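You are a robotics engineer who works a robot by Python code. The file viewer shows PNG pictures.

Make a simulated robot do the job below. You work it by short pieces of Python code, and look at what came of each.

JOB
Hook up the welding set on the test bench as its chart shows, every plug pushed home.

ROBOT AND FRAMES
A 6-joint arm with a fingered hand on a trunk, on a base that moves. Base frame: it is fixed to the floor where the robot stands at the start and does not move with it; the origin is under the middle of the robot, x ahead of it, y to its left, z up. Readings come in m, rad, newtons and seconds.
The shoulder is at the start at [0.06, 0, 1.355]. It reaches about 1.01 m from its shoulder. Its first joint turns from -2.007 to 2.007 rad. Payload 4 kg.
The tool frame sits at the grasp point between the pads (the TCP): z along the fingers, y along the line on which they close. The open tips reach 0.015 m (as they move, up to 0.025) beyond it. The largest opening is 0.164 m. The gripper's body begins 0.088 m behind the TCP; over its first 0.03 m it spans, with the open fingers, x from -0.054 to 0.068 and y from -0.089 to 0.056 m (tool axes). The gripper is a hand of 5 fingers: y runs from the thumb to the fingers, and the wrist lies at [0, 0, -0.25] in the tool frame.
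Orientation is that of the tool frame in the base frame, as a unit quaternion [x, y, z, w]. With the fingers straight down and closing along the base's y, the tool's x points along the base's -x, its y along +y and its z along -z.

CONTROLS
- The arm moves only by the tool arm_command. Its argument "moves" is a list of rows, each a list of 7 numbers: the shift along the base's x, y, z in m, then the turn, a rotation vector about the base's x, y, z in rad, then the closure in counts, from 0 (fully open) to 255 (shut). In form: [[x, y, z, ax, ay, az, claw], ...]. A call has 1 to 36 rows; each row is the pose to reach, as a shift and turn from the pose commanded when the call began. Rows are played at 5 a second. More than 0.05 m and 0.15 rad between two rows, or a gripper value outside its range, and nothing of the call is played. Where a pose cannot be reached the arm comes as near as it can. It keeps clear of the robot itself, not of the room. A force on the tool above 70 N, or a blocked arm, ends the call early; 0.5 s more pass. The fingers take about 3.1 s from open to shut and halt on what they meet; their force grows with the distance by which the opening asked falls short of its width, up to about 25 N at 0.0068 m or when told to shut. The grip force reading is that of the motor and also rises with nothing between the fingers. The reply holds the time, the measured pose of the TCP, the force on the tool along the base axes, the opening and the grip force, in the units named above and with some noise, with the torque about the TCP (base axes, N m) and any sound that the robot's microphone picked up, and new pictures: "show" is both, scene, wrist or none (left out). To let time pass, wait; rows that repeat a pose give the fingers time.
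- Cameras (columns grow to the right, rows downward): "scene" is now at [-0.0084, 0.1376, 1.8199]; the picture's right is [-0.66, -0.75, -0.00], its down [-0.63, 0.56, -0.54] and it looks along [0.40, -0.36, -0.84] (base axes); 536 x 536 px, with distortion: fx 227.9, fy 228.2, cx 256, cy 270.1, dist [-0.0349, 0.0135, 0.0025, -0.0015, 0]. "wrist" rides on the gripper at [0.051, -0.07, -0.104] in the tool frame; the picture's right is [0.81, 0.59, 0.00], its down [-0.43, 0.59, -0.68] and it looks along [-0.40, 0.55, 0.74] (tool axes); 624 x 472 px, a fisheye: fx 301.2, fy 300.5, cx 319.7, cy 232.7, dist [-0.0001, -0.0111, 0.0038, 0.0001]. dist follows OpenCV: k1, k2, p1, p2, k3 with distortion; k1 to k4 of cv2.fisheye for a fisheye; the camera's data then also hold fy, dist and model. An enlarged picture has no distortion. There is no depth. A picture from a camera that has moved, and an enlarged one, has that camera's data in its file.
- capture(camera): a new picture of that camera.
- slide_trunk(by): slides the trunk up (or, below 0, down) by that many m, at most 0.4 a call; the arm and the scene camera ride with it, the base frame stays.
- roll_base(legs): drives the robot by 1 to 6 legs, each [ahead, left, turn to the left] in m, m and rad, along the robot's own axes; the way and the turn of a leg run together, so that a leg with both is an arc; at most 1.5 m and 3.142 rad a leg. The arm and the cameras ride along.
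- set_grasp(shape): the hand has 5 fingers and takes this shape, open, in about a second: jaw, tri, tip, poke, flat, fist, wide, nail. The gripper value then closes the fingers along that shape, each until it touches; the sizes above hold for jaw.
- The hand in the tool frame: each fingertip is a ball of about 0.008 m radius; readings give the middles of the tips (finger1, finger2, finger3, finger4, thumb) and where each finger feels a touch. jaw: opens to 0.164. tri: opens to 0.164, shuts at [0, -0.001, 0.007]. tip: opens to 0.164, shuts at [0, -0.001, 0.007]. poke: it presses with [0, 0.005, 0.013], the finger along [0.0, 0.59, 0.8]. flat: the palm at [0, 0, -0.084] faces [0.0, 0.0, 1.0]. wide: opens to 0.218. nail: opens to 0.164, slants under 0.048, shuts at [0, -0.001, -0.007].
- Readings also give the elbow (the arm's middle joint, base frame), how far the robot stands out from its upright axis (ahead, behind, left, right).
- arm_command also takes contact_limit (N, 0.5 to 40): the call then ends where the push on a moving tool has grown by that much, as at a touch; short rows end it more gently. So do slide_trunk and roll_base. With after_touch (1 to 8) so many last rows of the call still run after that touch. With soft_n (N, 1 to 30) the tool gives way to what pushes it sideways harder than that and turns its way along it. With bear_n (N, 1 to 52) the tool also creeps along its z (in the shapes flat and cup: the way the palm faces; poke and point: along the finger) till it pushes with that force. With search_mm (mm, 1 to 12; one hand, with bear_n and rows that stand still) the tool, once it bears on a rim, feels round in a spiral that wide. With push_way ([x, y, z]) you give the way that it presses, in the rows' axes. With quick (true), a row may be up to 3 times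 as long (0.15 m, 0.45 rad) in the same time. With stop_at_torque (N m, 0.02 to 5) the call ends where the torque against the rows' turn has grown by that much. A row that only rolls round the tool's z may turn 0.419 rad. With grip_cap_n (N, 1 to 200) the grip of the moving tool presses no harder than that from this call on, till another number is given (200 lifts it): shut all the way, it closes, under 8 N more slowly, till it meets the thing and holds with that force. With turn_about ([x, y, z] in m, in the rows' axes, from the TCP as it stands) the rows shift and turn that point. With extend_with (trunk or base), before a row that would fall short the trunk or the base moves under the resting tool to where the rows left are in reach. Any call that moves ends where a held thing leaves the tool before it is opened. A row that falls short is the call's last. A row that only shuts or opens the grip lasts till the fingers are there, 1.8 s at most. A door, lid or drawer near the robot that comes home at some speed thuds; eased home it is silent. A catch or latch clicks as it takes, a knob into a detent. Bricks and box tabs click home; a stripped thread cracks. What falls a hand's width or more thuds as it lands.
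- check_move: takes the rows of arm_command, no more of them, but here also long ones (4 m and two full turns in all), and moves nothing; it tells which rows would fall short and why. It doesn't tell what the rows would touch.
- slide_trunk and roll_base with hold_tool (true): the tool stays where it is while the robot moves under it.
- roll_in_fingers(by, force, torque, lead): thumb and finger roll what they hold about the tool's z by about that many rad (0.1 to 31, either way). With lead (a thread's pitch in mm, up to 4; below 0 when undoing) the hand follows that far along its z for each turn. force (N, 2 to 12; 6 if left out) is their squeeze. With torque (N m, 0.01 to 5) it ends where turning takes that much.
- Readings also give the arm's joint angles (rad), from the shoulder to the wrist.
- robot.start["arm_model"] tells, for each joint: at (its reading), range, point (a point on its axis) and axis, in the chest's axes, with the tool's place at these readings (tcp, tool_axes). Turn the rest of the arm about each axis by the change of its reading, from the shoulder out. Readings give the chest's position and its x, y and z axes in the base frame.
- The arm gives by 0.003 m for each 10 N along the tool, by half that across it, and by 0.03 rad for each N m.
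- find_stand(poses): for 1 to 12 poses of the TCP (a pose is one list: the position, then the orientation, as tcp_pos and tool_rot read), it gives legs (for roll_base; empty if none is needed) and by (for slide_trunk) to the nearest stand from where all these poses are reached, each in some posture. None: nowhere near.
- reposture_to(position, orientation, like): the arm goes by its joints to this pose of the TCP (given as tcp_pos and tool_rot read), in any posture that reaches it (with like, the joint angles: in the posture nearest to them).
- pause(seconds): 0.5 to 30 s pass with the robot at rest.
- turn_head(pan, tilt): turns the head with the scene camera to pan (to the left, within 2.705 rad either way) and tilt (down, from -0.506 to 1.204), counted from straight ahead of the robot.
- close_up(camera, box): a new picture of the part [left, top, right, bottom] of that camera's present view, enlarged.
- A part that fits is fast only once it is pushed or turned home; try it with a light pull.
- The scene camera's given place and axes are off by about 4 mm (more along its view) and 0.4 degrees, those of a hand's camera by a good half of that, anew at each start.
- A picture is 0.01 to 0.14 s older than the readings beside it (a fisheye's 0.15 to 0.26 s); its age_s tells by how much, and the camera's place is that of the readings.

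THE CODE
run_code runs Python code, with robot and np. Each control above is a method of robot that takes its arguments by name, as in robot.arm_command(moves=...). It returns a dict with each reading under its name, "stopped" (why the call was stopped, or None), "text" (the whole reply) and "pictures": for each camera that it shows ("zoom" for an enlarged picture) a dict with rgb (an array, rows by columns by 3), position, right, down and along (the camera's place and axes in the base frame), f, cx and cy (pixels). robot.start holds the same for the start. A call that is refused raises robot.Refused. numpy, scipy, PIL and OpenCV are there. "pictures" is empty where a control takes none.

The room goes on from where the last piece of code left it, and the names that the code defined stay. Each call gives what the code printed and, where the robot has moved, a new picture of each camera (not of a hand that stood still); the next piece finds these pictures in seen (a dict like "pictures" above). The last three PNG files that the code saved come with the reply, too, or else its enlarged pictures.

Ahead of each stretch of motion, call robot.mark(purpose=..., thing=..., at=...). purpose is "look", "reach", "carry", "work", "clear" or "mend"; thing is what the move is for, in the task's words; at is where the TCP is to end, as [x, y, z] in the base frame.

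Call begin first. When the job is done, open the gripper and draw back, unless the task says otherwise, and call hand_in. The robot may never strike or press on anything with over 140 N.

Request:
begin()

```text
The code runs in /workdir/runs/start0.
time: 0.0
tcp_pos: [-0.0149, -0.4429, 1.1735]
tool_rot: [0.0, 1.0, 0.0, 0.0]
wrist_force: [-0.9, 0.0, -0.4]
wrist_torque: [0.0, 0.02, 0.02]
width: 0.164
finger_force: 0.1
shape: jaw
fingertips: [[0.0852, -0.0277, 0.0079], [0.053, 0.0732, 0.0071], [-0.0531, 0.0729, 0.0073], [-0.0856, -0.0278, 0.0076], [0.0002, -0.0892, 0.008]]
joint angles: [1.735, 0.283, 0.0, 2.077, 0.0, 0.78, 2.978]
elbow: [0.0399, -0.1344, 1.6833]
trunk travel left (down, up): [-0.883, 0.107]
robot x, y, heading: [0.0, 0.0019, -0.001]
stands out: [0.308, 0.308, 0.308, 0.542]
chest position: [-0.0013, -0.0005, 1.3543]
chest axes: [[1.0, 0.0, 0.0006], [0.0, 1.0, 0.0007], [-0.0006, -0.0007, 1.0]]
head pan, tilt: [-0.724, 1.002]
at 0 s; pictures: scene, wrist
```

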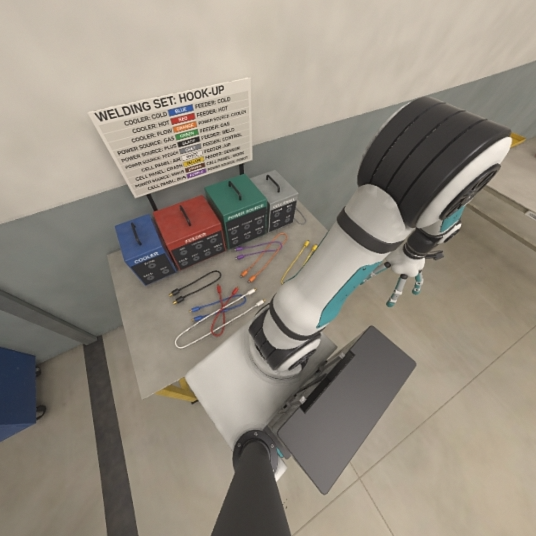

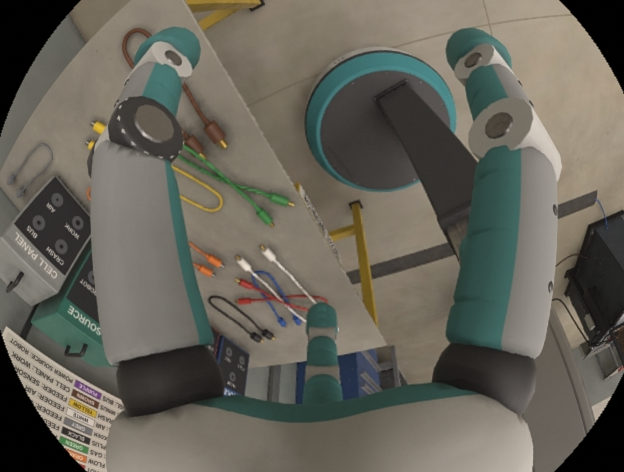

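```python
from PIL import Image
import json
print({k:(v if k!='pictures' else None) for k,v in robot.start.items() if k!='text'})
for k,v in robot.start['pictures'].items(): print(k,{a:b for a,b in v.items() if a!='rgb'})
r=robot.close_up(camera='scene',box=[80,60,270,210])
print(r['text']); print({a:b for a,b in r['pictures']['zoom'].items() if a!='rgb'})
r=robot.close_up(camera='scene',box=[105,160,315,300])
r=robot.close_up(camera='scene',box=[155,215,335,365])
```

```text
{'stopped': None, 'time': 0.0, 'tcp_pos': [-0.0149, -0.4429, 1.1735], 'tool_rot': [0.0, 1.0, 0.0, 0.0], 'wrist_force': [-0.9, 0.0, -0.4], 'wrist_torque': [0.0, 0.02, 0.02], 'width': 0.164, 'finger_force': 0.1, 'shape': 'jaw', 'fingertips': [[0.0852, -0.0277, 0.0079], [0.053, 0.0732, 0.0071], [-0.0531, 0.0729, 0.0073], [-0.0856, -0.0278, 0.0076], [0.0002, -0.0892, 0.008]], 'joint angles': [1.735, 0.283, 0.0, 2.077, 0.0, 0.78, 2.978], 'elbow': [0.0399, -0.1344, 1.6833], 'trunk travel left (down, up)': [-0.883, 0.107], 'robot x, y, heading': [0.0, 0.0019, -0.001], 'stands out': [0.308, 0.308, 0.308, 0.542], 'chest position': [-0.0013, -0.0005, 1.3543], 'chest axes': [[1.0, 0.0, 0.0006], [0.0, 1.0, 0.0007], [-0.0006, -0.0007, 1.0]], 'head pan, tilt': [-0.724, 1.002], 'pictures': None, 'arm_model': {'at': [1.73451, 0.28344, 0.0, 2.07747, 0.0, 0.78051, 2.97771], 'range': [[-1.95477, 1.95477], [-0.31416, 2.70526], [0.0, 0.0], [0.03491, 2.56563], [-2.86234, 2.86234], [-1.41372, 1.41372], [-3.00197, 3.00197]], 'point': [[0.0607, 0.0009, -0.0997], [0.0608, 0.0009, 0.0003], [0.056, -0.0282, 0.1019], [0.0388, -0.1331, 0.3282], [0.0194, -0.2502, 0.2638], [-0.0123, -0.4412, 0.0687], [-0.0123, -0.4413, -0.0013]], 'axis': [[-0.0006, -0.0007, -1.0], [0.9866, -0.1631, -0.0005], [0.0, 0.0, 0.0], [0.9866, -0.1631, -0.0005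], [-0.1152, -0.6948, -0.7099], [0.9866, -0.163, -0.0005], [-0.0006, -0.0008, -1.0]], 'slides': [False, False, False, False, False, False, False], 'tcp': [-0.0124, -0.4414, -0.1814], 'tool_axes': [[-1.0, -0.0001, 0.0006], [-0.0001, 1.0, -0.0008], [-0.0006, -0.0008, -1.0]]}}
scene {'position': array([-0.0084,  0.1376,  1.8199]), 'right': array([-0.6627, -0.7489, -0.0009]), 'down': array([-0.6304,  0.5585, -0.5392]), 'along': array([ 0.4043, -0.3567, -0.8422]), 'f': 227.9, 'cx': 256.0, 'cy': 270.1, 'fy': 228.2, 'dist': array([-0.0349,  0.0135,  0.0025, -0.0015,  0.    ]), 'model': 'radial', 'age_s': 0.024}
wrist {'position': array([-0.0643, -0.5134,  1.2759]), 'right': array([-0.8097,  0.5869,  0.0012]), 'down': array([0.4322, 0.5948, 0.6778]), 'along': array([ 0.3971,  0.5493, -0.7352]), 'f': 301.2, 'cx': 319.7, 'cy': 232.7, 'fy': 300.5, 'dist': array([-0.0001, -0.0111,  0.0038,  0.0001]), 'model': 'fisheye', 'age_s': 0.232}
2.75 times; it has an f, cx and cy of its own
{'position': array([-0.0084,  0.1376,  1.8199]), 'right': array([-0.6627, -0.7489, -0.0009]), 'down': array([-0.6304,  0.5585, -0.5392]), 'along': array([ 0.4043, -0.3567, -0.8422]), 'f': 627.7, 'cx': 495.4, 'cy': 648.4, 'age_s': 0.024}
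at 0 s; pictures: 002_zoom.png, 003_zoom.png, 004_zoom.png
```

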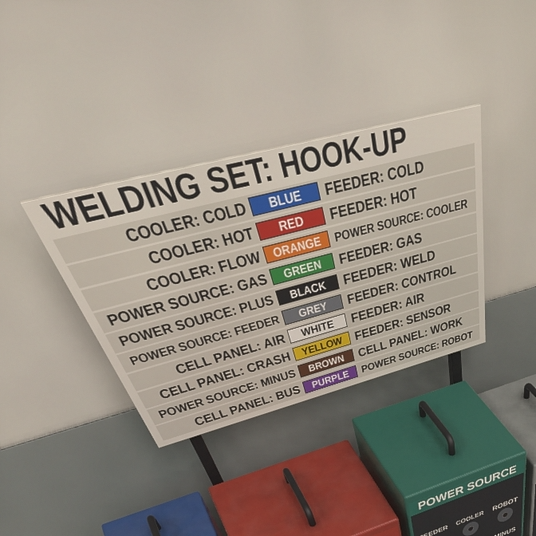

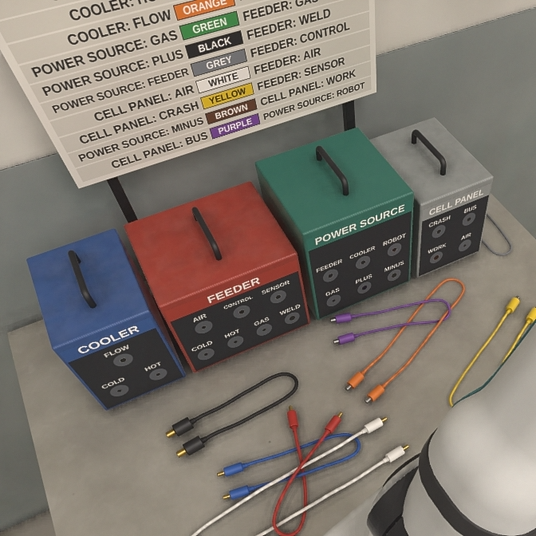

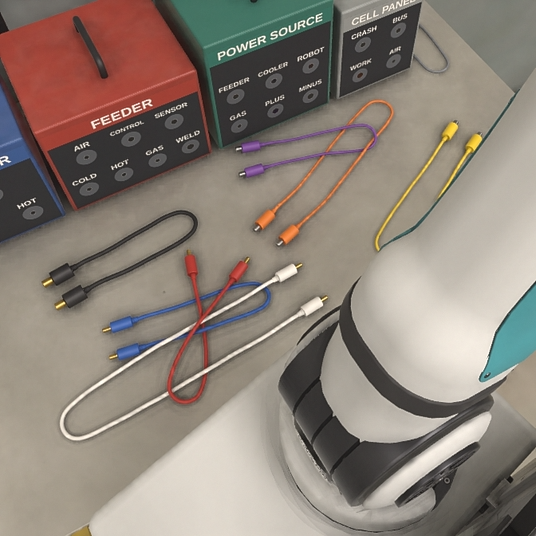

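```python
import os, cv2
print(os.getcwd(), os.listdir('.'))
Z={}
def zoom(cam,box,name=None):
    r=robot.close_up(camera=cam,box=box); p=r['pictures']['zoom']
    if name: Z[name]=p
    return p
zoom('scene',[115,215,205,305],'s1'); zoom('scene',[190,185,280,275],'s2'); zoom('scene',[250,170,340,260],'s3')
```

```text
/workdir/runs/start0 ['now.json', '.link', '.new', '.mark', '.shown', 'printed.txt', 'pics']
at 0 s; pictures: 005_zoom.png, 006_zoom.png, 007_zoom.png
```

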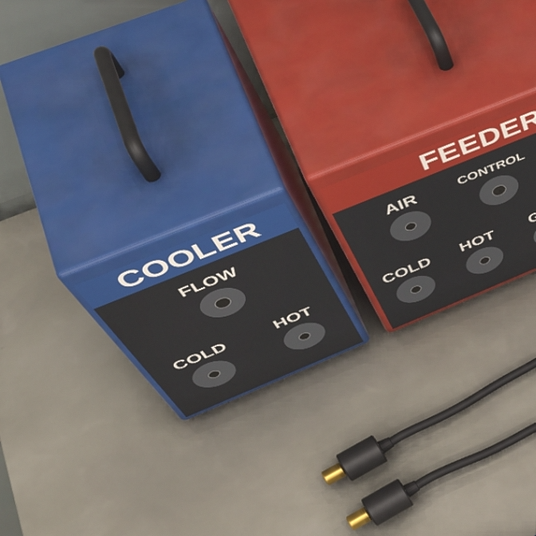

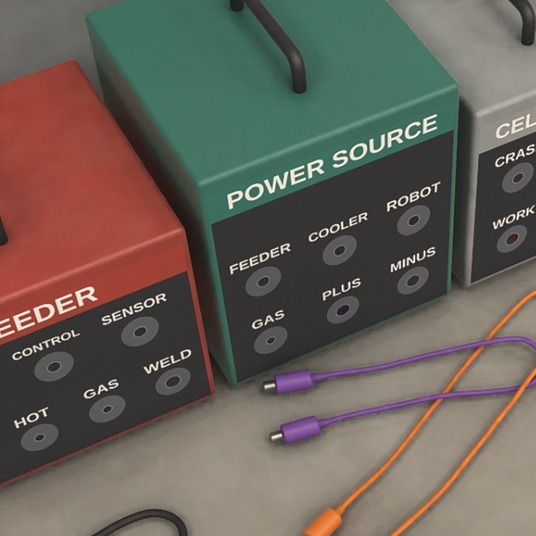

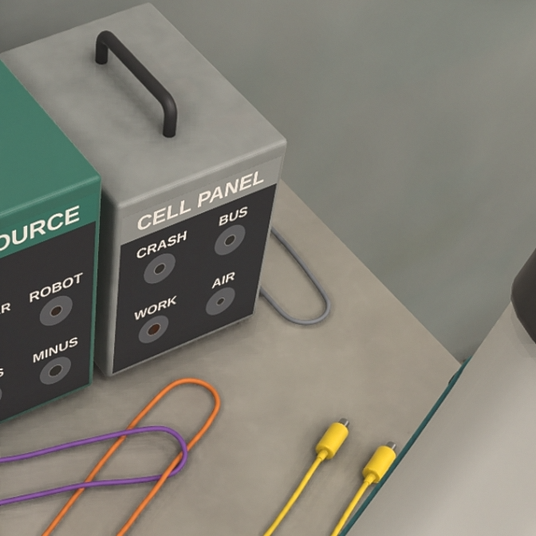

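```python
zoom('wrist',[0,110,160,290],'w1'); zoom('wrist',[170,210,350,380],'w2'); zoom('wrist',[80,10,320,250],'w3')
```

```text
at 0 s; pictures: 008_zoom.png, 009_zoom.png, 010_zoom.png
```

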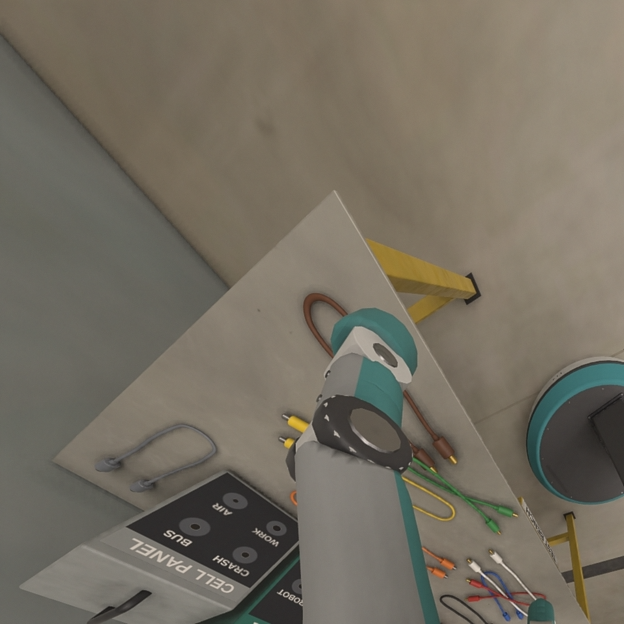

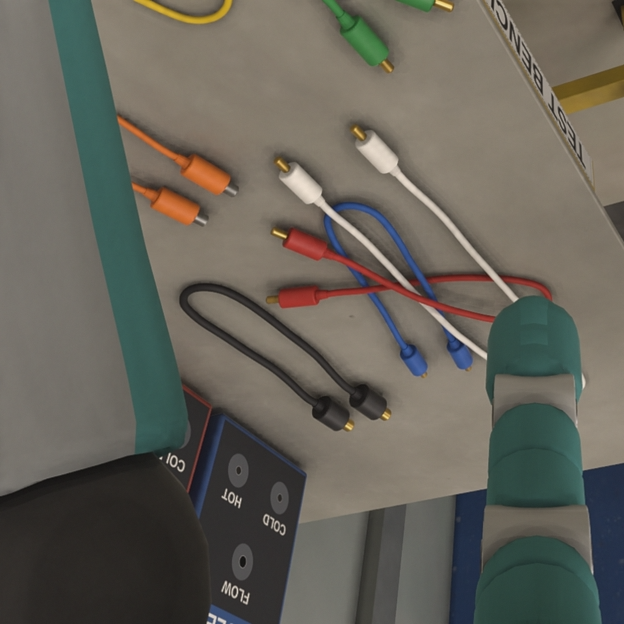

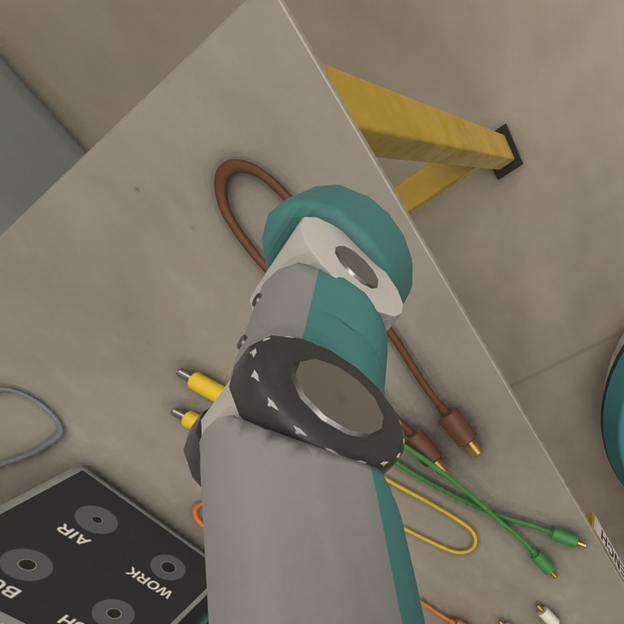

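```python
from scipy.spatial.transform import Rotation as Rot
np.set_printoptions(precision=4,suppress=True,linewidth=160)
def cammat(p):
    R=np.array([p['right'],p['down'],p['along']],float)
    U,S,Vt=np.linalg.svd(R); return U@Vt
def ray(p,u,v):
    f=p['f'];fy=p.get('fy',f)
    K=np.array([[f,0,p['cx']],[0,fy,p['cy']],[0,0,1.]])
    m=p.get('model')
    if m=='fisheye':
        x=(u-p['cx'])/f;y=(v-p['cy'])/fy; td=np.hypot(x,y);k=p['dist'];t=td
        for _ in range(20):
            t=td/(1+k[0]*t**2+k[1]*t**4+k[2]*t**6+k[3]*t**8)
        d=np.array([np.sin(t)*x/max(td,1e-9),np.sin(t)*y/max(td,1e-9),np.cos(t)])
    elif m=='radial':
        q=cv2.undistortPoints(np.array([[[u,v]]],float),K,np.array(p['dist']))[0,0]; d=np.array([q[0],q[1],1])
    else: d=np.array([(u-p['cx'])/f,(v-p['cy'])/fy,1])
    d=cammat(p).T@d
    return np.array(p['position'],float),d/np.linalg.norm(d)
def proj(p,X):
    c=cammat(p)@(np.array(X,float)-p['position']); f=p['f'];fy=p.get('fy',f); m=p.get('model')
    if m=='fisheye':
        r=np.hypot(c[0],c[1]);t=np.arctan2(r,c[2]);k=p['dist'];td=t*(1+k[0]*t**2+k[1]*t**4+k[2]*t**6+k[3]*t**8)
        return np.array([p['cx']+f*td*c[0]/r,p['cy']+fy*td*c[1]/r])
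    x,y=c[0]/c[2],c[1]/c[2]
    if m=='radial':
        k1,k2,p1,p2,k3=p['dist'];r2=x*x+y*y;g=1+k1*r2+k2*r2**2+k3*r2**3
        x,y=x*g+2*p1*x*y+p2*(r2+2*x*x),y*g+p1*(r2+2*y*y)+2*p2*x*y
    return np.array([p['cx']+f*x,p['cy']+fy*y])
def tri(*obs):
    A=np.zeros((3,3));b=np.zeros(3);rs=[ray(*o) for o in obs]
    for o,d in rs:
        M=np.eye(3)-np.outer(d,d);A+=M;b+=M@o
    X=np.linalg.solve(A,b)
    return X,[round(float(np.linalg.norm(np.cross(X-o,d))),4) for o,d in rs]
def onz(p,u,v,z):
    o,d=ray(p,u,v);return o+d*(z-o[2])/d[2]
def onplane(p,u,v,P,n):
    o,d=ray(p,u,v);return o+d*np.dot(np.array(P)-o,n)/np.dot(d,n)
print('cool cold',tri((Z['s1'],214,374),(Z['w2'],280,497)))
print('cool hot',tri((Z['s1'],304,336),(Z['w2'],238,470)))
print('cool flow',tri((Z['s1'],223,302),(Z['w2'],242,562)))
print('black1',tri((Z['s1'],362,458),(Z['w2'],330,413)))
print('black2',tri((Z['s1'],387,503),(Z['w2'],368,401)))
print('cp air',tri((Z['s3'],220,301),(Z['w3'],96,519)))
print('cp work',tri((Z['s3'],153,329),(Z['w3'],168,567)))
print('cp bus',tri((Z['s3'],230,240),(Z['w3'],26,565)))
print('cp crash',tri((Z['s3'],160,268),(Z['w3'],114,613)))
print('yel tip',tri((Z['s3'],345,421),(Z['w3'],175,412)),tri((Z['s3'],392,445),(Z['w3'],180,373)))
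```

```text
cool cold (array([0.7666, 0.1501, 0.854 ]), [0.0018, 0.0018])
cool hot (array([0.7506, 0.0742, 0.8541]), [0.0013, 0.0013])
cool flow (array([0.7582, 0.1118, 0.9352]), [0.0013, 0.0013])
black1 (array([0.6424, 0.0958, 0.8123]), [0.0012, 0.0012])
black2 (array([0.5926, 0.102 , 0.8113]), [0.0013, 0.0013])
cp air (array([ 0.5938, -0.6401,  0.8541]), [0.0007, 0.0007])
cp work (array([ 0.6105, -0.5631,  0.8543]), [0.0009, 0.0009])
cp bus (array([ 0.5924, -0.6388,  0.9361]), [0.0004, 0.0004])
cp crash (array([ 0.6097, -0.5629,  0.9351]), [0.0012, 0.0012])
yel tip (array([ 0.4255, -0.649 ,  0.8109]), [0.0015, 0.0015]) (array([ 0.3759, -0.661 ,  0.8111]), [0.0007, 0.0007])
at 0 s; pictures: none, as the robot has not moved
```

```python
def projN(p,X):
    c=(np.asarray(X,float)-p['position'])@cammat(p).T; f=p['f'];fy=p.get('fy',f); m=p.get('model')
    if m=='fisheye':
        r=np.hypot(c[...,0],c[...,1])+1e-12;t=np.arctan2(r,c[...,2]);k=p['dist'];td=t*(1+k[0]*t**2+k[1]*t**4+k[2]*t**6+k[3]*t**8)
        return p['cx']+f*td*c[...,0]/r,p['cy']+fy*td*c[...,1]/r
    zz=np.where(c[...,2]>1e-3,c[...,2],np.nan)
    x,y=c[...,0]/zz,c[...,1]/zz
    if m=='radial':
        k1,k2,p1,p2,k3=p['dist'];r2=x*x+y*y;g=1+k1*r2+k2*r2**2+k3*r2**3
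        x,y=x*g+2*p1*x*y+p2*(r2+2*x*x),y*g+p1*(r2+2*y*y)+2*p2*x*y
    return np.nan_to_num(p['cx']+f*x,nan=-99),np.nan_to_num(p['cy']+fy*y,nan=-99)
TH=np.arctan2(-0.2136,0.977)
def RB(): return Rot.from_euler('z',TH).as_matrix()
def B2W(b): return np.asarray(b,float)@RB().T
def W2B(w): return np.asarray(w,float)@RB()
def mosaic(pics,G):
    out=np.zeros(G.shape[:2]+(3,),np.uint8);best=np.full(G.shape[:2],-1.)
    for p in pics:
        u,v=projN(p,G);h,w=p['rgb'].shape[:2]
        sc=np.minimum(np.minimum(u,w-1-u),np.minimum(v,h-1-v))
        im=cv2.remap(np.ascontiguousarray(p['rgb']),u.astype(np.float32),v.astype(np.float32),cv2.INTER_CUBIC)
        sc=np.where(sc>0,sc+p['f'],-1)
        m=sc>best;out[m]=im[m];best[m]=sc[m]
    return out
def topmap(pics,a0,a1,b0,b1,z=0.81,res=0.001,grid=0.1,name=None):
    # bench frame: a = depth (up in picture), b = left
    A=np.arange(a1,a0,-res);Bb=np.arange(b1,b0,-res)
    G=B2W(np.stack([A[:,None]+0*Bb[None],Bb[None]+0*A[:,None],np.full((len(A),len(Bb)),z)],-1))
    out=mosaic(pics,G)
    if grid:
        ov=out.copy()
        for a in np.arange(np.ceil(a0/grid)*grid,a1,grid):
            y=int(round((a1-a)/res));cv2.line(ov,(0,y),(out.shape[1],y),(0,255,255),1);cv2.putText(out,'%.2f'%a,(2,y-2),0,0.4,(0,255,255),1);cv2.putText(ov,'%.2f'%a,(2,y-2),0,0.4,(0,255,255),1)
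        for b in np.arange(np.ceil(b0/grid)*grid,b1,grid):
            x=int(round((b1-b)/res));cv2.line(ov,(x,0),(x,out.shape[0]),(0,255,255),1);cv2.putText(out,'%.2f'%b,(x+2,12),0,0.4,(0,255,255),1);cv2.putText(ov,'%.2f'%b,(x+2,12),0,0.4,(0,255,255),1)
        out=cv2.addWeighted(out,0.75,ov,0.25,0)
    if name: Image.fromarray(out).save(name)
    return out
S0=[]
for x in range(100,340,75):
    for y in range(160,400,75):
        S0.append(zoom('scene',[x,y,x+90,y+90]))
W0=[]
for x in range(0,360,90):
    for y in range(0,380,90):
        W0.append(zoom('wrist',[x,y,x+110,min(y+110,472)]))
topmap(S0,0.2,1.1,-0.9,0.6,name='m1.png',res=0.0012)
topmap(W0,0.2,1.1,-0.9,0.6,name='m2.png',res=0.0012)
```

```text
at 0 s; pictures: m1.png, m2.png
```

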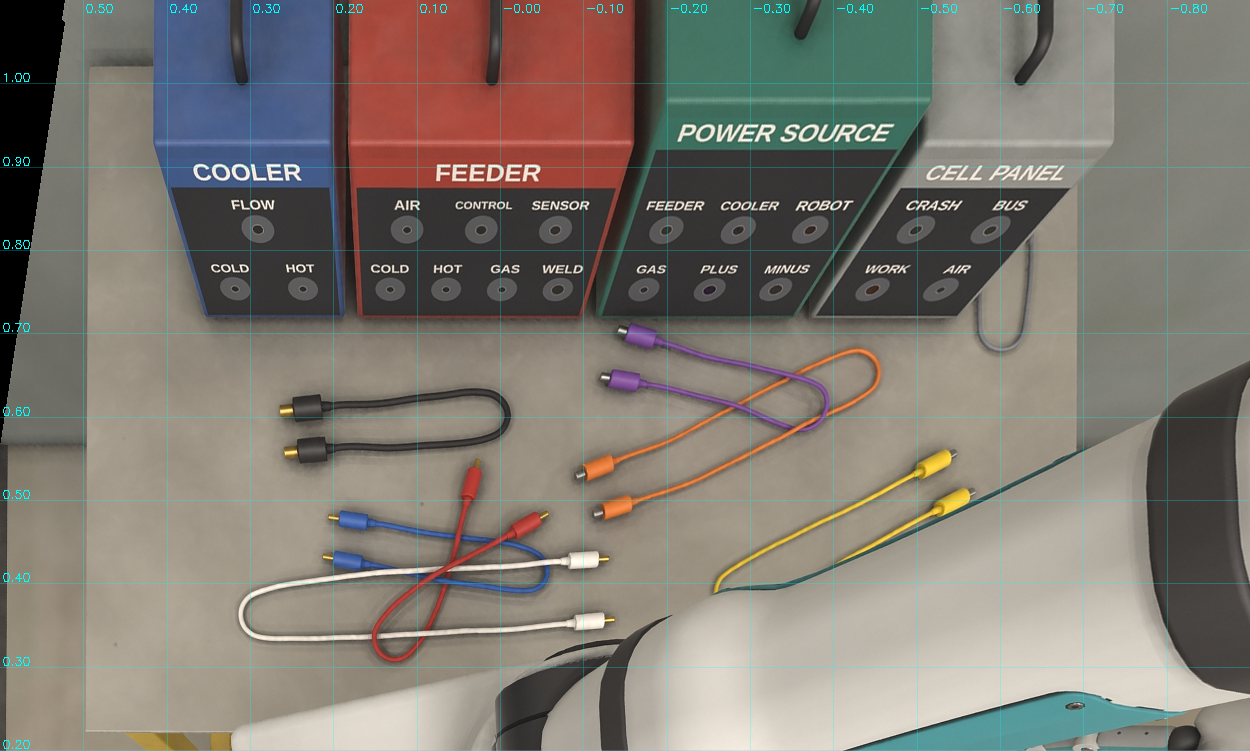

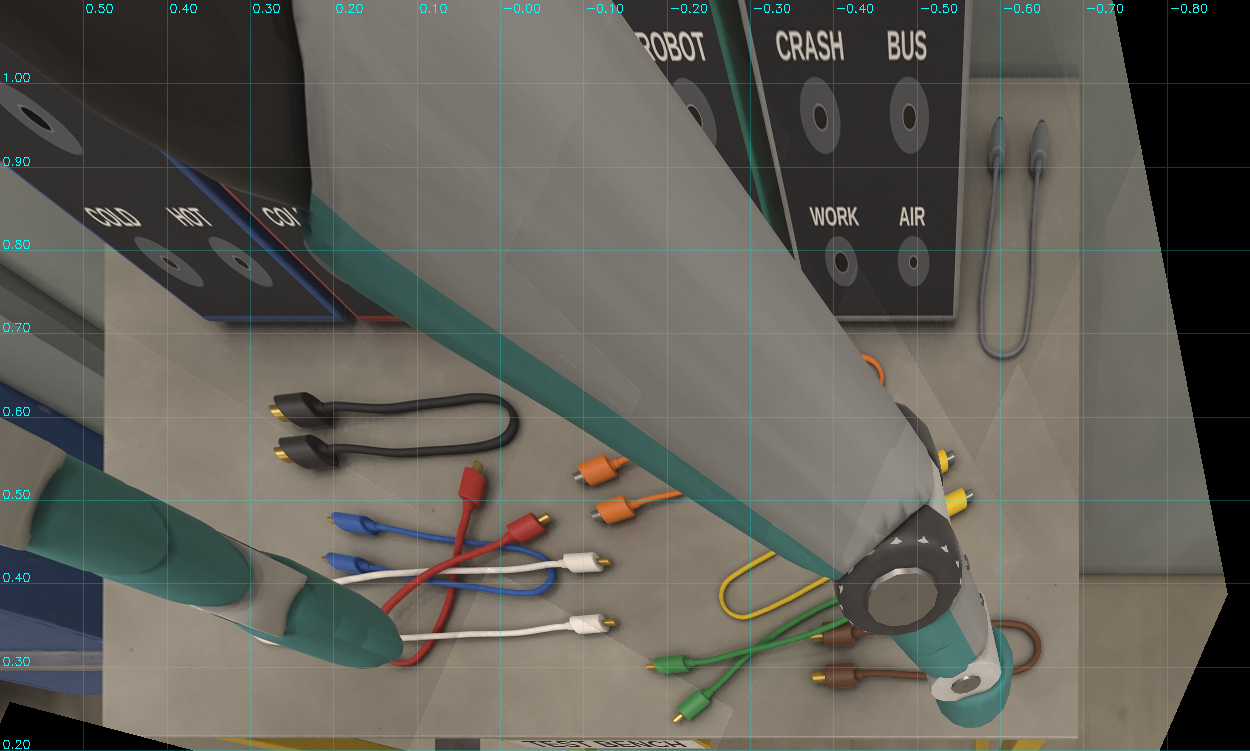

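```python
def frontmap(pics,a,b0,b1,z0,z1,res=0.0007,name=None):
    Zz=np.arange(z1,z0,-res);Bb=np.arange(b1,b0,-res)
    G=B2W(np.stack([np.full((len(Zz),len(Bb)),a),Bb[None]+0*Zz[:,None],Zz[:,None]+0*Bb[None]],-1))
    out=mosaic(pics,G)
    for b in np.arange(np.ceil(b0/.05)*.05,b1,.05):
        x=int(round((b1-b)/res));cv2.line(out,(x,0),(x,8),(0,255,255),1);cv2.putText(out,'%.2f'%b,(x+2,18),0,0.35,(0,255,255),1)
    for z in np.arange(np.ceil(z0/.05)*.05,z1,.05):
        y=int(round((z1-z)/res));cv2.line(out,(0,y),(8,y),(0,255,255),1);cv2.putText(out,'%.2f'%z,(8,y),0,0.35,(0,255,255),1)
    if name: Image.fromarray(out).save(name)
    return out
frontmap(S0,0.717,-0.6,0.4,0.78,1.08,name='f1.png')
topmap(S0,0.28,0.66,-0.18,0.34,name='m1.png',res=0.0004,grid=0.05)
topmap(S0,0.44,0.74,-0.6,-0.06,name='m2.png',res=0.0004,grid=0.05)
```

```text
at 0 s; pictures: f1.png, m1.png, m2.png
```

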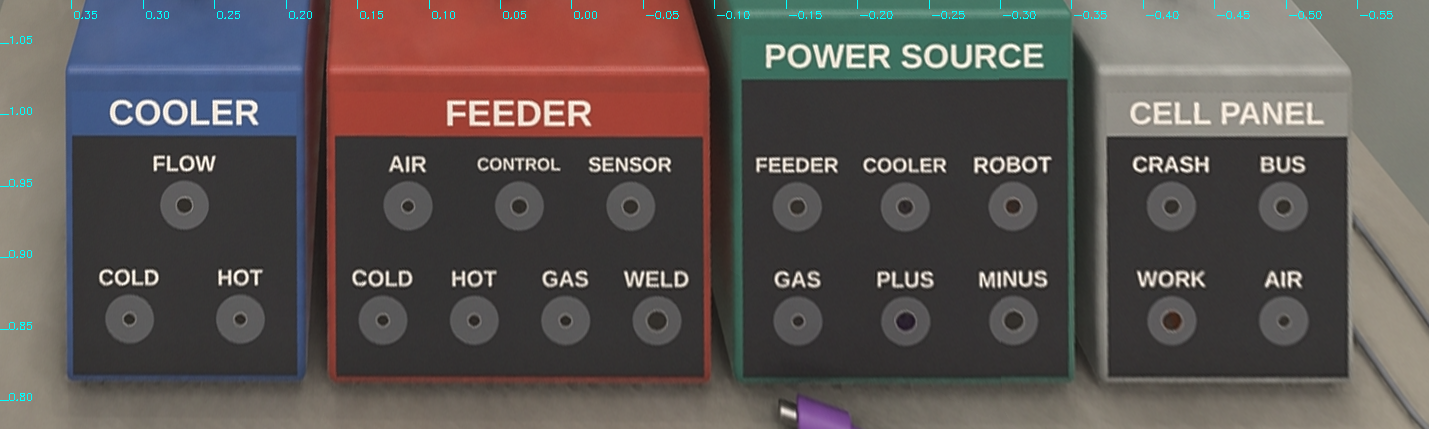

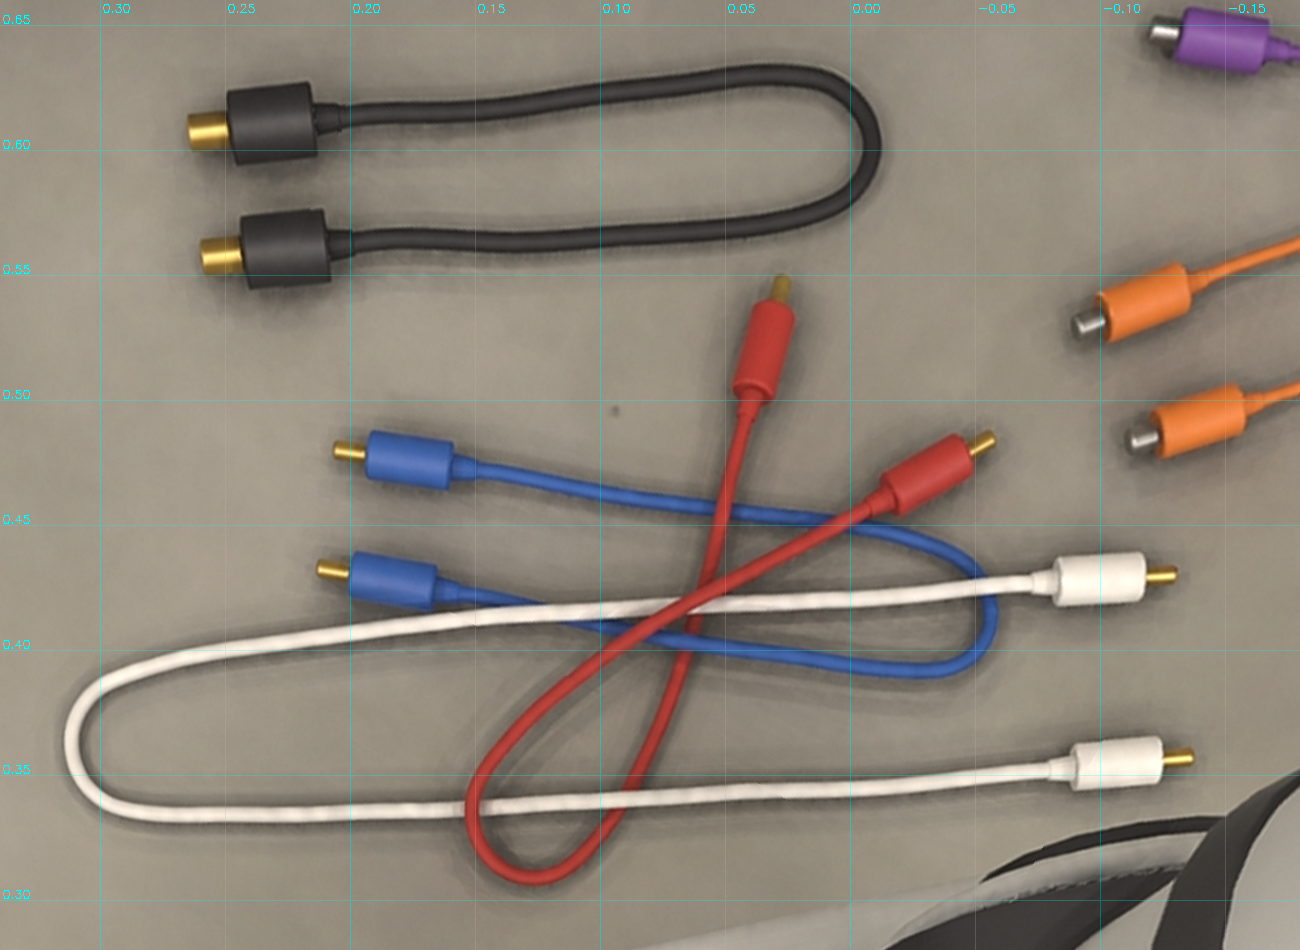

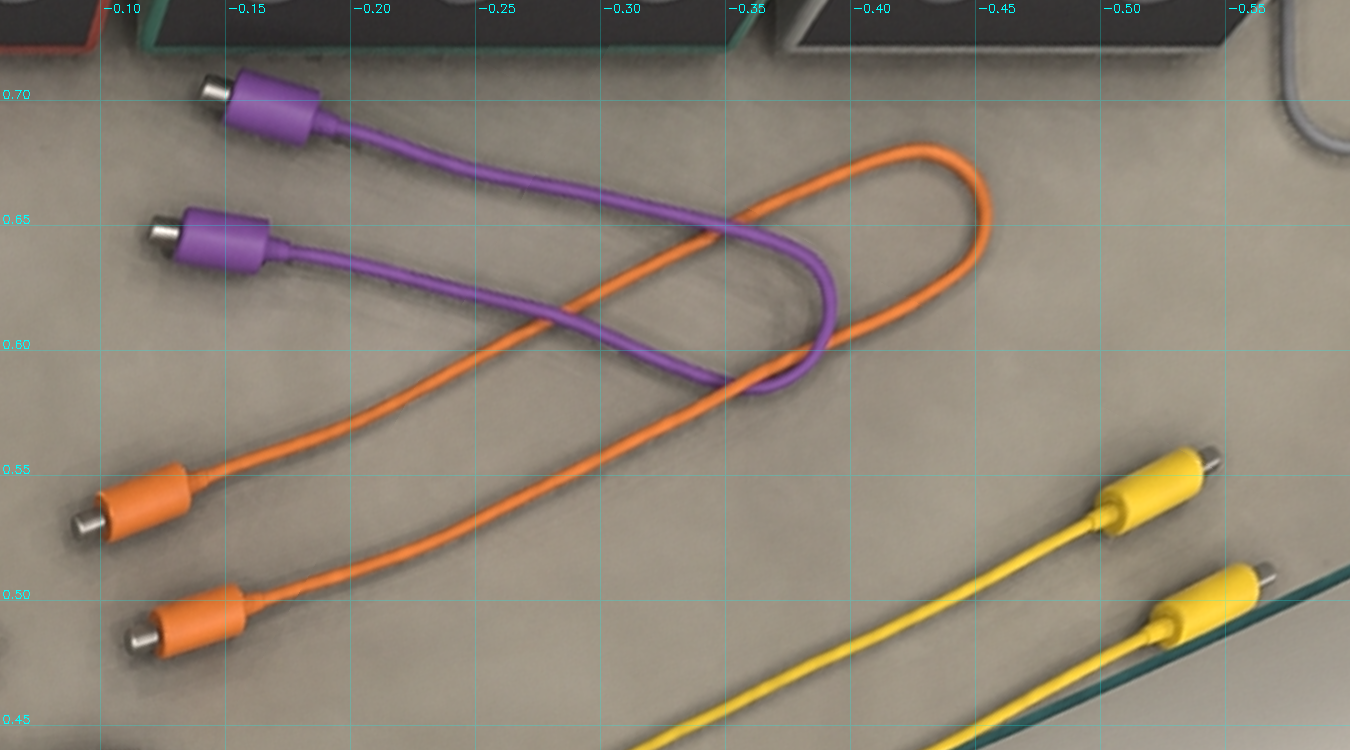

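```python
from scipy.optimize import least_squares
AM=robot.start['arm_model']
JI=[0,1,3,4,5,6]
AT=np.array(AM['at']);RNG=np.array(AM['range']);PT=np.array(AM['point']);AX=np.array(AM['axis'])
TA=np.array(AM['tool_axes']).T
def rotm(ax,t):
    ax=ax/np.linalg.norm(ax);K=np.array([[0,-ax[2],ax[1]],[ax[2],0,-ax[0]],[-ax[1],ax[0],0]])
    return np.eye(3)+np.sin(t)*K+(1-np.cos(t))*K@K
def fk(q6,full=False):
    R=np.eye(3);t=np.zeros(3);pts=[];axs=[]
    for k,j in enumerate(JI):
        pts.append(R@PT[j]+t);axs.append(R@AX[j])
        Rj=rotm(AX[j],q6[k]-AT[j]);tj=PT[j]-Rj@PT[j]
        t=R@tj+t;R=R@Rj
    p=R@np.array(AM['tcp'])+t
    return (p,R@TA,np.array(pts),np.array(axs)) if full else (p,R@TA)
LO=RNG[JI,0];HI=RNG[JI,1]
def ik(p,R,q0,it=60):
    q=np.array(q0,float)
    for _ in range(it):
        pp,RR,pts,axs=fk(q,True)
        e=np.r_[p-pp,0.3*Rot.from_matrix(R@RR.T).as_rotvec()]
        if np.linalg.norm(e)<1e-5:break
        J=np.r_[np.cross(axs,pp-pts).T,0.3*axs.T]
        dq=np.linalg.solve(J.T@J+1e-5*np.eye(6),J.T@e)
        m=np.abs(dq).max()
        if m>0.4:dq*=0.4/m
        q=np.clip(q+dq,LO,HI)
    return q,np.linalg.norm(e)
def ikall(p,R):
    sols=[]
    w=p-0.25*R[:,2]
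    q1=-np.arctan2(w[1],w[0]-0.06)
    for q5 in(-2.,0,2.):
        for q6 in(-.7,.7):
            for q7 in(-2,0,2):
                q,e=ik(p,R,[q1,0.8,1.5,q5,q6,q7],30)
                if e<1e-3 and not any(np.abs(q-s).max()<0.05 for s in sols):sols.append(q)
    return sols
def Rgrasp(yaw,phi,pair=0,roll=0):
    # yaw of plug axis in bench frame (0 = into the boxes, + = left); returns base-frame tool rotation
    f=B2W([np.cos(yaw),np.sin(yaw),0]);u=np.array([0,0,1.])
    z=np.sin(phi)*f-np.cos(phi)*u;y=-np.cos(phi)*f-np.sin(phi)*u
    R=np.array([np.cross(y,z),y,z]).T@Rot.from_euler('z',-pair*np.radians(72)).as_matrix()
    return rotm(f,roll)@R
SOCK={'cool_cold':(0.309,0.854),'cool_hot':(0.232,0.854),'cool_flow':(0.271,0.935),
'f_cold':(0.132,0.854),'f_hot':(0.068,0.854),'f_gas':(0.004,0.854),'f_weld':(-0.060,0.854),
'f_air':(0.114,0.935),'f_control':(0.036,0.935),'f_sensor':(-0.042,0.935),
'ps_gas':(-0.158,0.854),'ps_plus':(-0.234,0.854),'ps_minus':(-0.309,0.854),
'ps_feeder':(-0.158,0.935),'ps_cooler':(-0.234,0.935),'ps_robot':(-0.309,0.935),
'c_work':(-0.420,0.854),'c_air':(-0.498,0.854),'c_crash':(-0.420,0.935),'c_bus':(-0.498,0.935)}
PL={'black1':(0.611,0.232,98),'black2':(0.560,0.227,98),'blue1':(0.476,0.177,82),'blue2':(0.428,0.183,80),'red1':(0.52,0.035,-15),'red2':(0.471,-0.031,-58),
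'white1':(0.428,-0.10,-87),'white2':(0.355,-0.107,-86),'purple1':(0.697,-0.168,72),'purple2':(0.644,-0.149,80),'orange1':(0.54,-0.117,116),'orange2':(0.492,-0.139,110),
'yellow1':(0.544,-0.52,-63),'yellow2':(0.498,-0.542,-62),'green1':(0.303,-0.205,95),'green2':(0.254,-0.23,132),'brown1':(0.337,-0.408,95),'brown2':(0.29,-0.41,90),'grey1':(0.925,-0.598,-3),'grey2':(0.925,-0.648,-5)}
def report(chest,head,phi,pair):
    Rc=Rot.from_euler('z',head).as_matrix()
    for n,(a,b,y) in PL.items():
        p=B2W([a,b,0.83]);R=Rgrasp(np.radians(y),phi,pair)
        print(n,[np.round(s,2).tolist() for s in ikall(Rc.T@(p-chest),Rc.T@R)])
    for n in['cool_cold','cool_flow','f_gas','ps_plus','c_air','c_bus']:
        b,z=SOCK[n];p=B2W([0.70,b,z+0.02]);R=Rgrasp(0,phi,pair)
        print(n,[np.round(s,2).tolist() for s in ikall(Rc.T@(p-chest),Rc.T@R)])
print(fk(AT[JI]))
report(np.array([0,0,1.354]),0,np.radians(45),0)
```

```text
(array([-0.0124, -0.4414, -0.1814]), array([[-1.    , -0.0001, -0.0006],
       [-0.0001,  1.    , -0.0008],
       [ 0.0006, -0.0008, -1.    ]]))
black1 [[0.14, 1.48, 1.17, -2.05, -0.92, -2.52], [0.14, 1.48, 1.17, 1.09, 0.92, 0.62]]
black2 [[0.14, 1.4, 1.39, -1.95, -0.86, -2.69], [0.14, 1.4, 1.4, 1.19, 0.86, 0.46]]
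blue1 [[0.24, 1.3, 1.83, 1.67, 0.79, 0.01]]
blue2 [[0.23, 1.3, 1.97, -1.29, -0.81, 2.97], [0.23, 1.29, 1.97, 1.85, 0.81, -0.17]]
red1 [[-0.01, 1.3, 2.06, -2.73, 0.99, 0.13]]
red2 [[-0.1, 1.3, 1.98, 1.21, -0.82, -2.96], [-0.1, 1.29, 1.98, -1.93, 0.82, 0.18]]
white1 [[0.04, 1.3, 1.91, -1.51, 0.78, 0.08]]
white2 [[0.02, 1.31, 2.08, 1.44, -0.79, -2.79], [0.02, 1.31, 2.08, -1.7, 0.79, 0.35]]
purple1 []
purple2 [[0.76, 1.68, 0.72, -2.36, -1.22, -2.41], [0.76, 1.68, 0.72, 0.78, 1.22, 0.74]]
orange1 [[0.69, 1.61, 0.88, -2.69, -1.36, -2.76], [0.69, 1.61, 0.88, 0.45, 1.36, 0.38]]
orange2 [[0.79, 1.5, 1.12, -2.67, -1.23, -2.82], [0.79, 1.5, 1.12, 0.47, 1.23, 0.32]]
yellow1 [[0.96, 1.44, 1.29, -2.5, 0.42, -0.34], [0.96, 1.44, 1.29, 0.64, -0.42, 2.8]]
yellow2 [[1.06, 1.42, 1.36, -2.74, 0.44, -0.2], [1.06, 1.42, 1.36, 0.41, -0.44, 2.94]]
green1 [[1.2, 1.35, 1.59, 0.42, 0.97, 0.12]]
green2 [[1.09, 1.36, 1.54, -0.03, 1.03, -0.01]]
brown1 []
brown2 []
grey1 []
grey2 []
cool_cold [[-0.35, 1.32, 1.41, -2.17, 0.48, -0.49], [-0.35, 1.32, 1.41, 0.97, -0.48, 2.65]]
cool_flow [[-0.29, 1.08, 1.64, -2.25, 0.46, -0.47], [-0.29, 1.08, 1.64, 0.89, -0.46, 2.68]]
f_gas []
ps_plus [[0.71, 1.28, 1.5, -0.78, -0.5, -2.79], [0.71, 1.28, 1.5, 2.37, 0.5, 0.35]]
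c_air [[1.05, 1.74, 0.47, -2.08, -0.64, -1.63], [1.05, 1.74, 0.47, 1.07, 0.64, 1.51]]
c_bus [[1.05, 1.45, 0.82, -2.0, -0.62, -1.72], [1.05, 1.45, 0.82, 1.14, 0.62, 1.42]]
at 0 s; pictures: none, as the robot has not moved
```

```python
zoom('wrist',[280,20,540,300],'wb'); zoom('scene',[130,300,330,500],'sb'); zoom('scene',[360,210,460,320],'sh')
```

```text
at 0 s; pictures: 047_zoom.png, 048_zoom.png, 049_zoom.png
```

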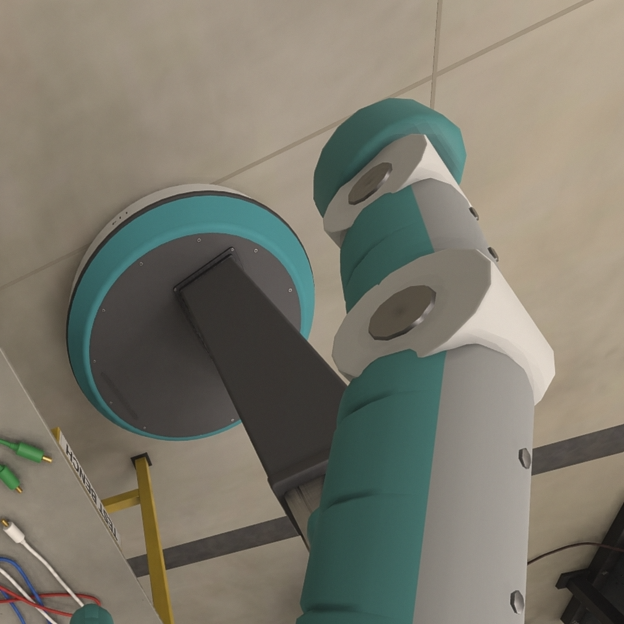

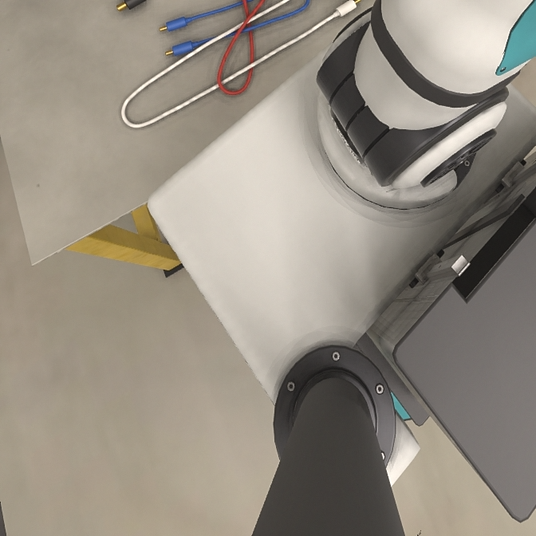

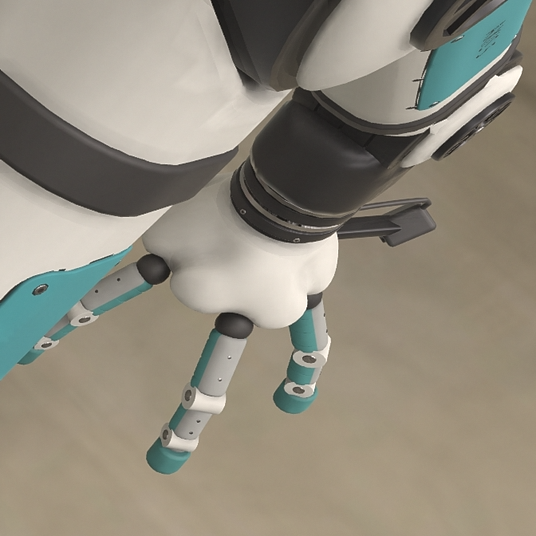

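```python
R0=Rot.from_quat(robot.start['tool_rot']).as_matrix();P0=np.array(robot.start['tcp_pos'])
for i,t in enumerate(robot.start['fingertips']):
    print(i,proj(Z['sh'],P0+R0@np.array(t)),proj(robot.start['pictures']['wrist'],P0+R0@np.array(t)))
def inradial(p,u,v,ang):
    n=R0@np.array([-np.sin(ang),np.cos(ang),0]);X=R0.T@(onplane(p,u,v,P0,n)-P0);return np.array([np.hypot(X[0],X[1]),X[2]])
w=robot.start['pictures']['wrist']
print('f4',[inradial(w,*uv,np.radians(198)) for uv in[(168,55),(168,68),(145,130),(168,385)]])
print('f2',[inradial(w,*uv,np.radians(54)) for uv in[(476,55),(478,68),(503,130),(487,385)]])
print('sh',[inradial(Z['sh'],*uv,np.radians(126)) for uv in[(165,458),(180,438),(203,400),(234,325)]])
print('cam',proj(Z['sh'],P0+R0@np.array([0.051,-0.07,-0.104])))
zoom('wrist',[60,10,260,210],'wf'); zoom('wrist',[230,270,420,460],'wf3'); zoom('wrist',[80,230,320,470],'wf4')
```

```text
0 [286.5817 400.9791] [464.0079  59.9055]
1 [163.5704 459.1484] [471.2111 249.5256]
2 [ 25.1683 352.9501] [321.227  313.6195]
3 [ 67.0742 245.5391] [172.1412 248.7211]
4 [217.473 272.327] [182.4413  58.8069]
f4 [array([ 0.707 , -1.4162]), array([ 2.2596, -4.2282]), array([0.4006, 0.456 ]), array([ 0.0612, -0.073 ])]
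f2 [array([ 0.6223, -1.2077]), array([ 1.3559, -2.4404]), array([0.4882, 0.5397]), array([ 0.0667, -0.0739])]
sh [array([0.125 , 0.2292]), array([0.116 , 0.1866]), array([0.0956, 0.113 ]), array([ 0.0513, -0.0077])]
cam [376.4136 239.2946]
at 0 s; pictures: 050_zoom.png, 051_zoom.png, 052_zoom.png
```

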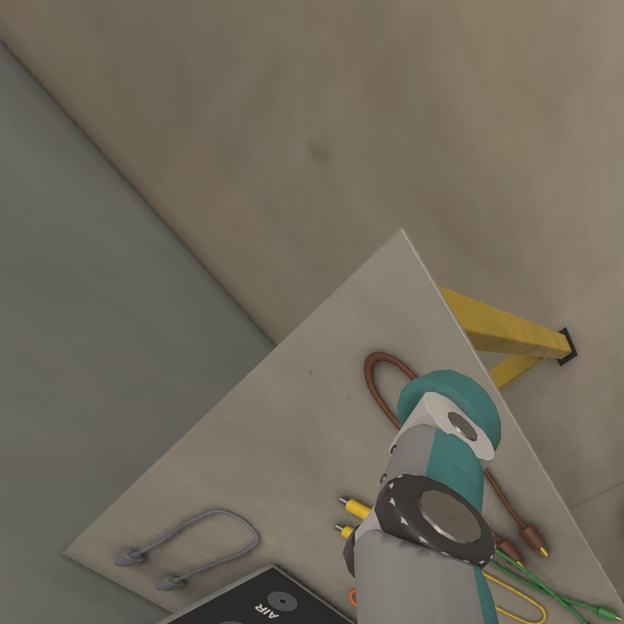

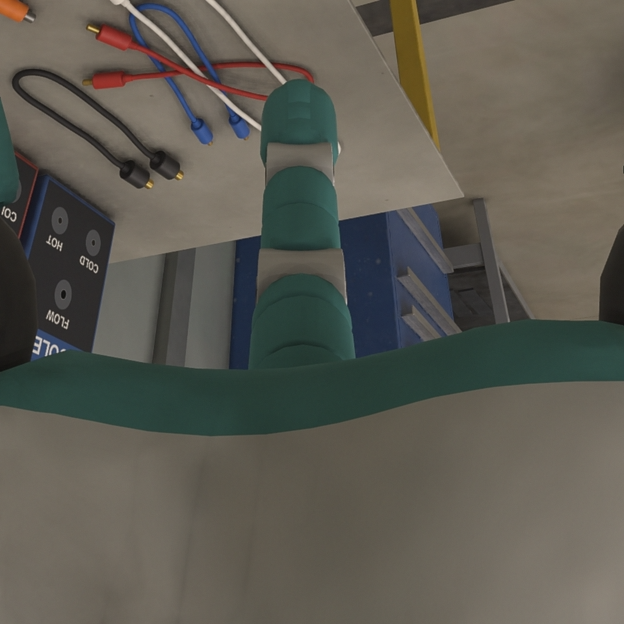

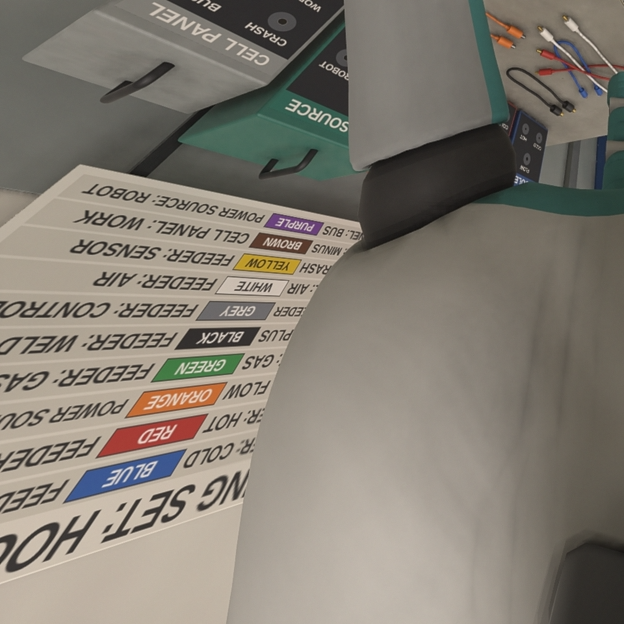

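```python
print('th',[inradial(w,*uv,np.radians(270)) for uv in[(172,52),(168,68),(145,130),(168,385)]])
print('f1',[inradial(w,*uv,np.radians(-18)) for uv in[(474,52),(478,68),(503,130),(487,385)]])
print('sh',[inradial(Z['sh'],*uv,np.radians(54)) for uv in[(165,458),(180,438),(203,400),(234,325)]])
print('sh1',[inradial(Z['sh'],*uv,np.radians(-18)) for uv in[(293,400),(300,388),(310,357),(308,298)]])
def seed(p,R,sgn=-1):
    # analytic-ish seed: solve the wrist point first, then the wrist branch wanted
    s=[q for q in ikall(p,R) if np.sign(q[4])==sgn]
    return s[0] if s else None
def wrist_ik(p,R,sgn=-1):
    global LO,HI
    lo,hi=LO.copy(),HI.copy()
    LO=np.array([lo[0],lo[1],lo[2],-9,-3,-9]);HI=np.array([hi[0],hi[1],hi[2],9,3,9])
    w=p-0.25*R[:,2];q1=-np.arctan2(w[1],w[0]-0.06)
    best=None
    for q5,q7 in[(0,0),(0,3),(1.5,1.5),(-1.5,-1.5)]:
        q,e=ik(p,R,[q1,1.1,1.6,q5,-0.7,q7],40)
        if e<1e-3:best=q;break
    LO,HI=lo,hi
    if best is None:return None
    q=best
    if np.sign(q[4])!=sgn:q[3]+=np.pi;q[4]*=-1;q[5]+=np.pi
    q[3]=(q[3]+np.pi)%(2*np.pi)-np.pi;q[5]=(q[5]+np.pi)%(2*np.pi)-np.pi
    return q
def report(ab,zc,head,phi,pair,sgn=-1):
    chest=B2W([ab[0],ab[1],zc]);Rc=Rot.from_euler('z',head).as_matrix()
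    for n,(a,b,y) in PL.items():
        p=B2W([a,b,0.83]);R=Rgrasp(np.radians(y),phi,pair);q=wrist_ik(Rc.T@(p-chest),Rc.T@R,sgn)
        print(n,None if q is None else np.round(q,2))
    for n in['cool_cold','cool_flow','f_cold','f_air','f_gas','ps_gas','ps_plus','ps_cooler','c_air','c_bus']:
        b,z=SOCK[n];p=B2W([0.70,b,z+0.02]);R=Rgrasp(0,phi,pair);q=wrist_ik(Rc.T@(p-chest),Rc.T@R,sgn)
        print(n,None if q is None else np.round(q,2))
report((0.03,-0.18),1.25,TH,np.radians(45),1)
```

```text
th [array([0.0939, 0.006 ]), array([ 0.0886, -0.0053]), array([ 0.0766, -0.0383]), array([ 0.0468, -0.0889])]
f1 [array([0.0947, 0.0066]), array([ 0.0892, -0.0046]), array([ 0.077, -0.038]), array([ 0.0471, -0.0896])]
sh [array([0.0902, 0.0055]), array([ 0.0853, -0.0146]), array([ 0.0734, -0.0448]), array([ 0.0436, -0.0865])]
sh1 [array([0.0917, 0.0044]), array([ 0.0882, -0.0095]), array([ 0.0765, -0.0406]), array([ 0.0479, -0.0881])]
black1 [-0.41  1.24  1.34 -1.88 -0.8   2.68]
black2 [-0.44  1.16  1.55 -1.73 -0.76  2.52]
blue1 [-0.47  1.01  2.02 -1.07 -0.73  2.02]
blue2 [-0.55  0.99  2.14 -0.85 -0.78  1.9 ]
red1 [-0.79  0.99  2.12  1.07 -0.77  1.85]
red2 [-0.81  1.02  1.99  1.94 -0.83  1.71]
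white1 [-0.66  1.02  1.98  2.28 -0.87  1.73]
white2 [-0.78  0.99  2.15  2.28 -0.78  1.89]
purple1 [ 0.28  1.2   1.43 -2.   -0.89  2.56]
purple2 [ 0.27  1.15  1.56 -2.04 -0.91  2.44]
orange1 [ 0.18  1.14  1.58 -2.44 -1.07  2.26]
orange2 [ 0.27  1.07  1.79 -2.37 -0.97  2.16]
yellow1 [ 0.46  1.02  1.98  0.74 -0.68  1.75]
yellow2 [ 0.57  1.    2.07  0.55 -0.73  1.84]
green1 [ 0.73  0.99  2.28 -2.29 -0.7   1.75]
green2 [ 0.57  0.99  2.2  -2.86 -0.74  1.87]
brown1 [ 1.    1.08  1.77 -2.75 -1.05  2.04]
brown2 [ 1.12  1.05  1.87 -2.76 -0.99  2.  ]
grey1 None
grey2 None
cool_cold [-0.85  1.26  1.13  1.83 -0.58  0.68]
cool_flow [-0.81  1.02  1.38  1.8  -0.55  0.68]
f_cold [-0.62  1.03  1.66  1.1  -0.48  1.31]
f_air [-0.6   0.82  1.79  1.21 -0.44  1.16]
f_gas [-0.4   0.95  1.88  0.6  -0.51  1.64]
ps_gas [-0.05  0.91  2.    0.06 -0.56  1.86]
ps_plus [ 0.13  0.91  1.99 -0.17 -0.55  1.94]
ps_cooler [ 0.13  0.7   2.08 -0.22 -0.43  1.99]
c_air [ 0.64  1.04  1.65 -1.13 -0.48  2.49]
c_bus [ 0.64  0.85  1.74 -1.32 -0.45  2.69]
at 0 s; pictures: none, as the robot has not moved
```

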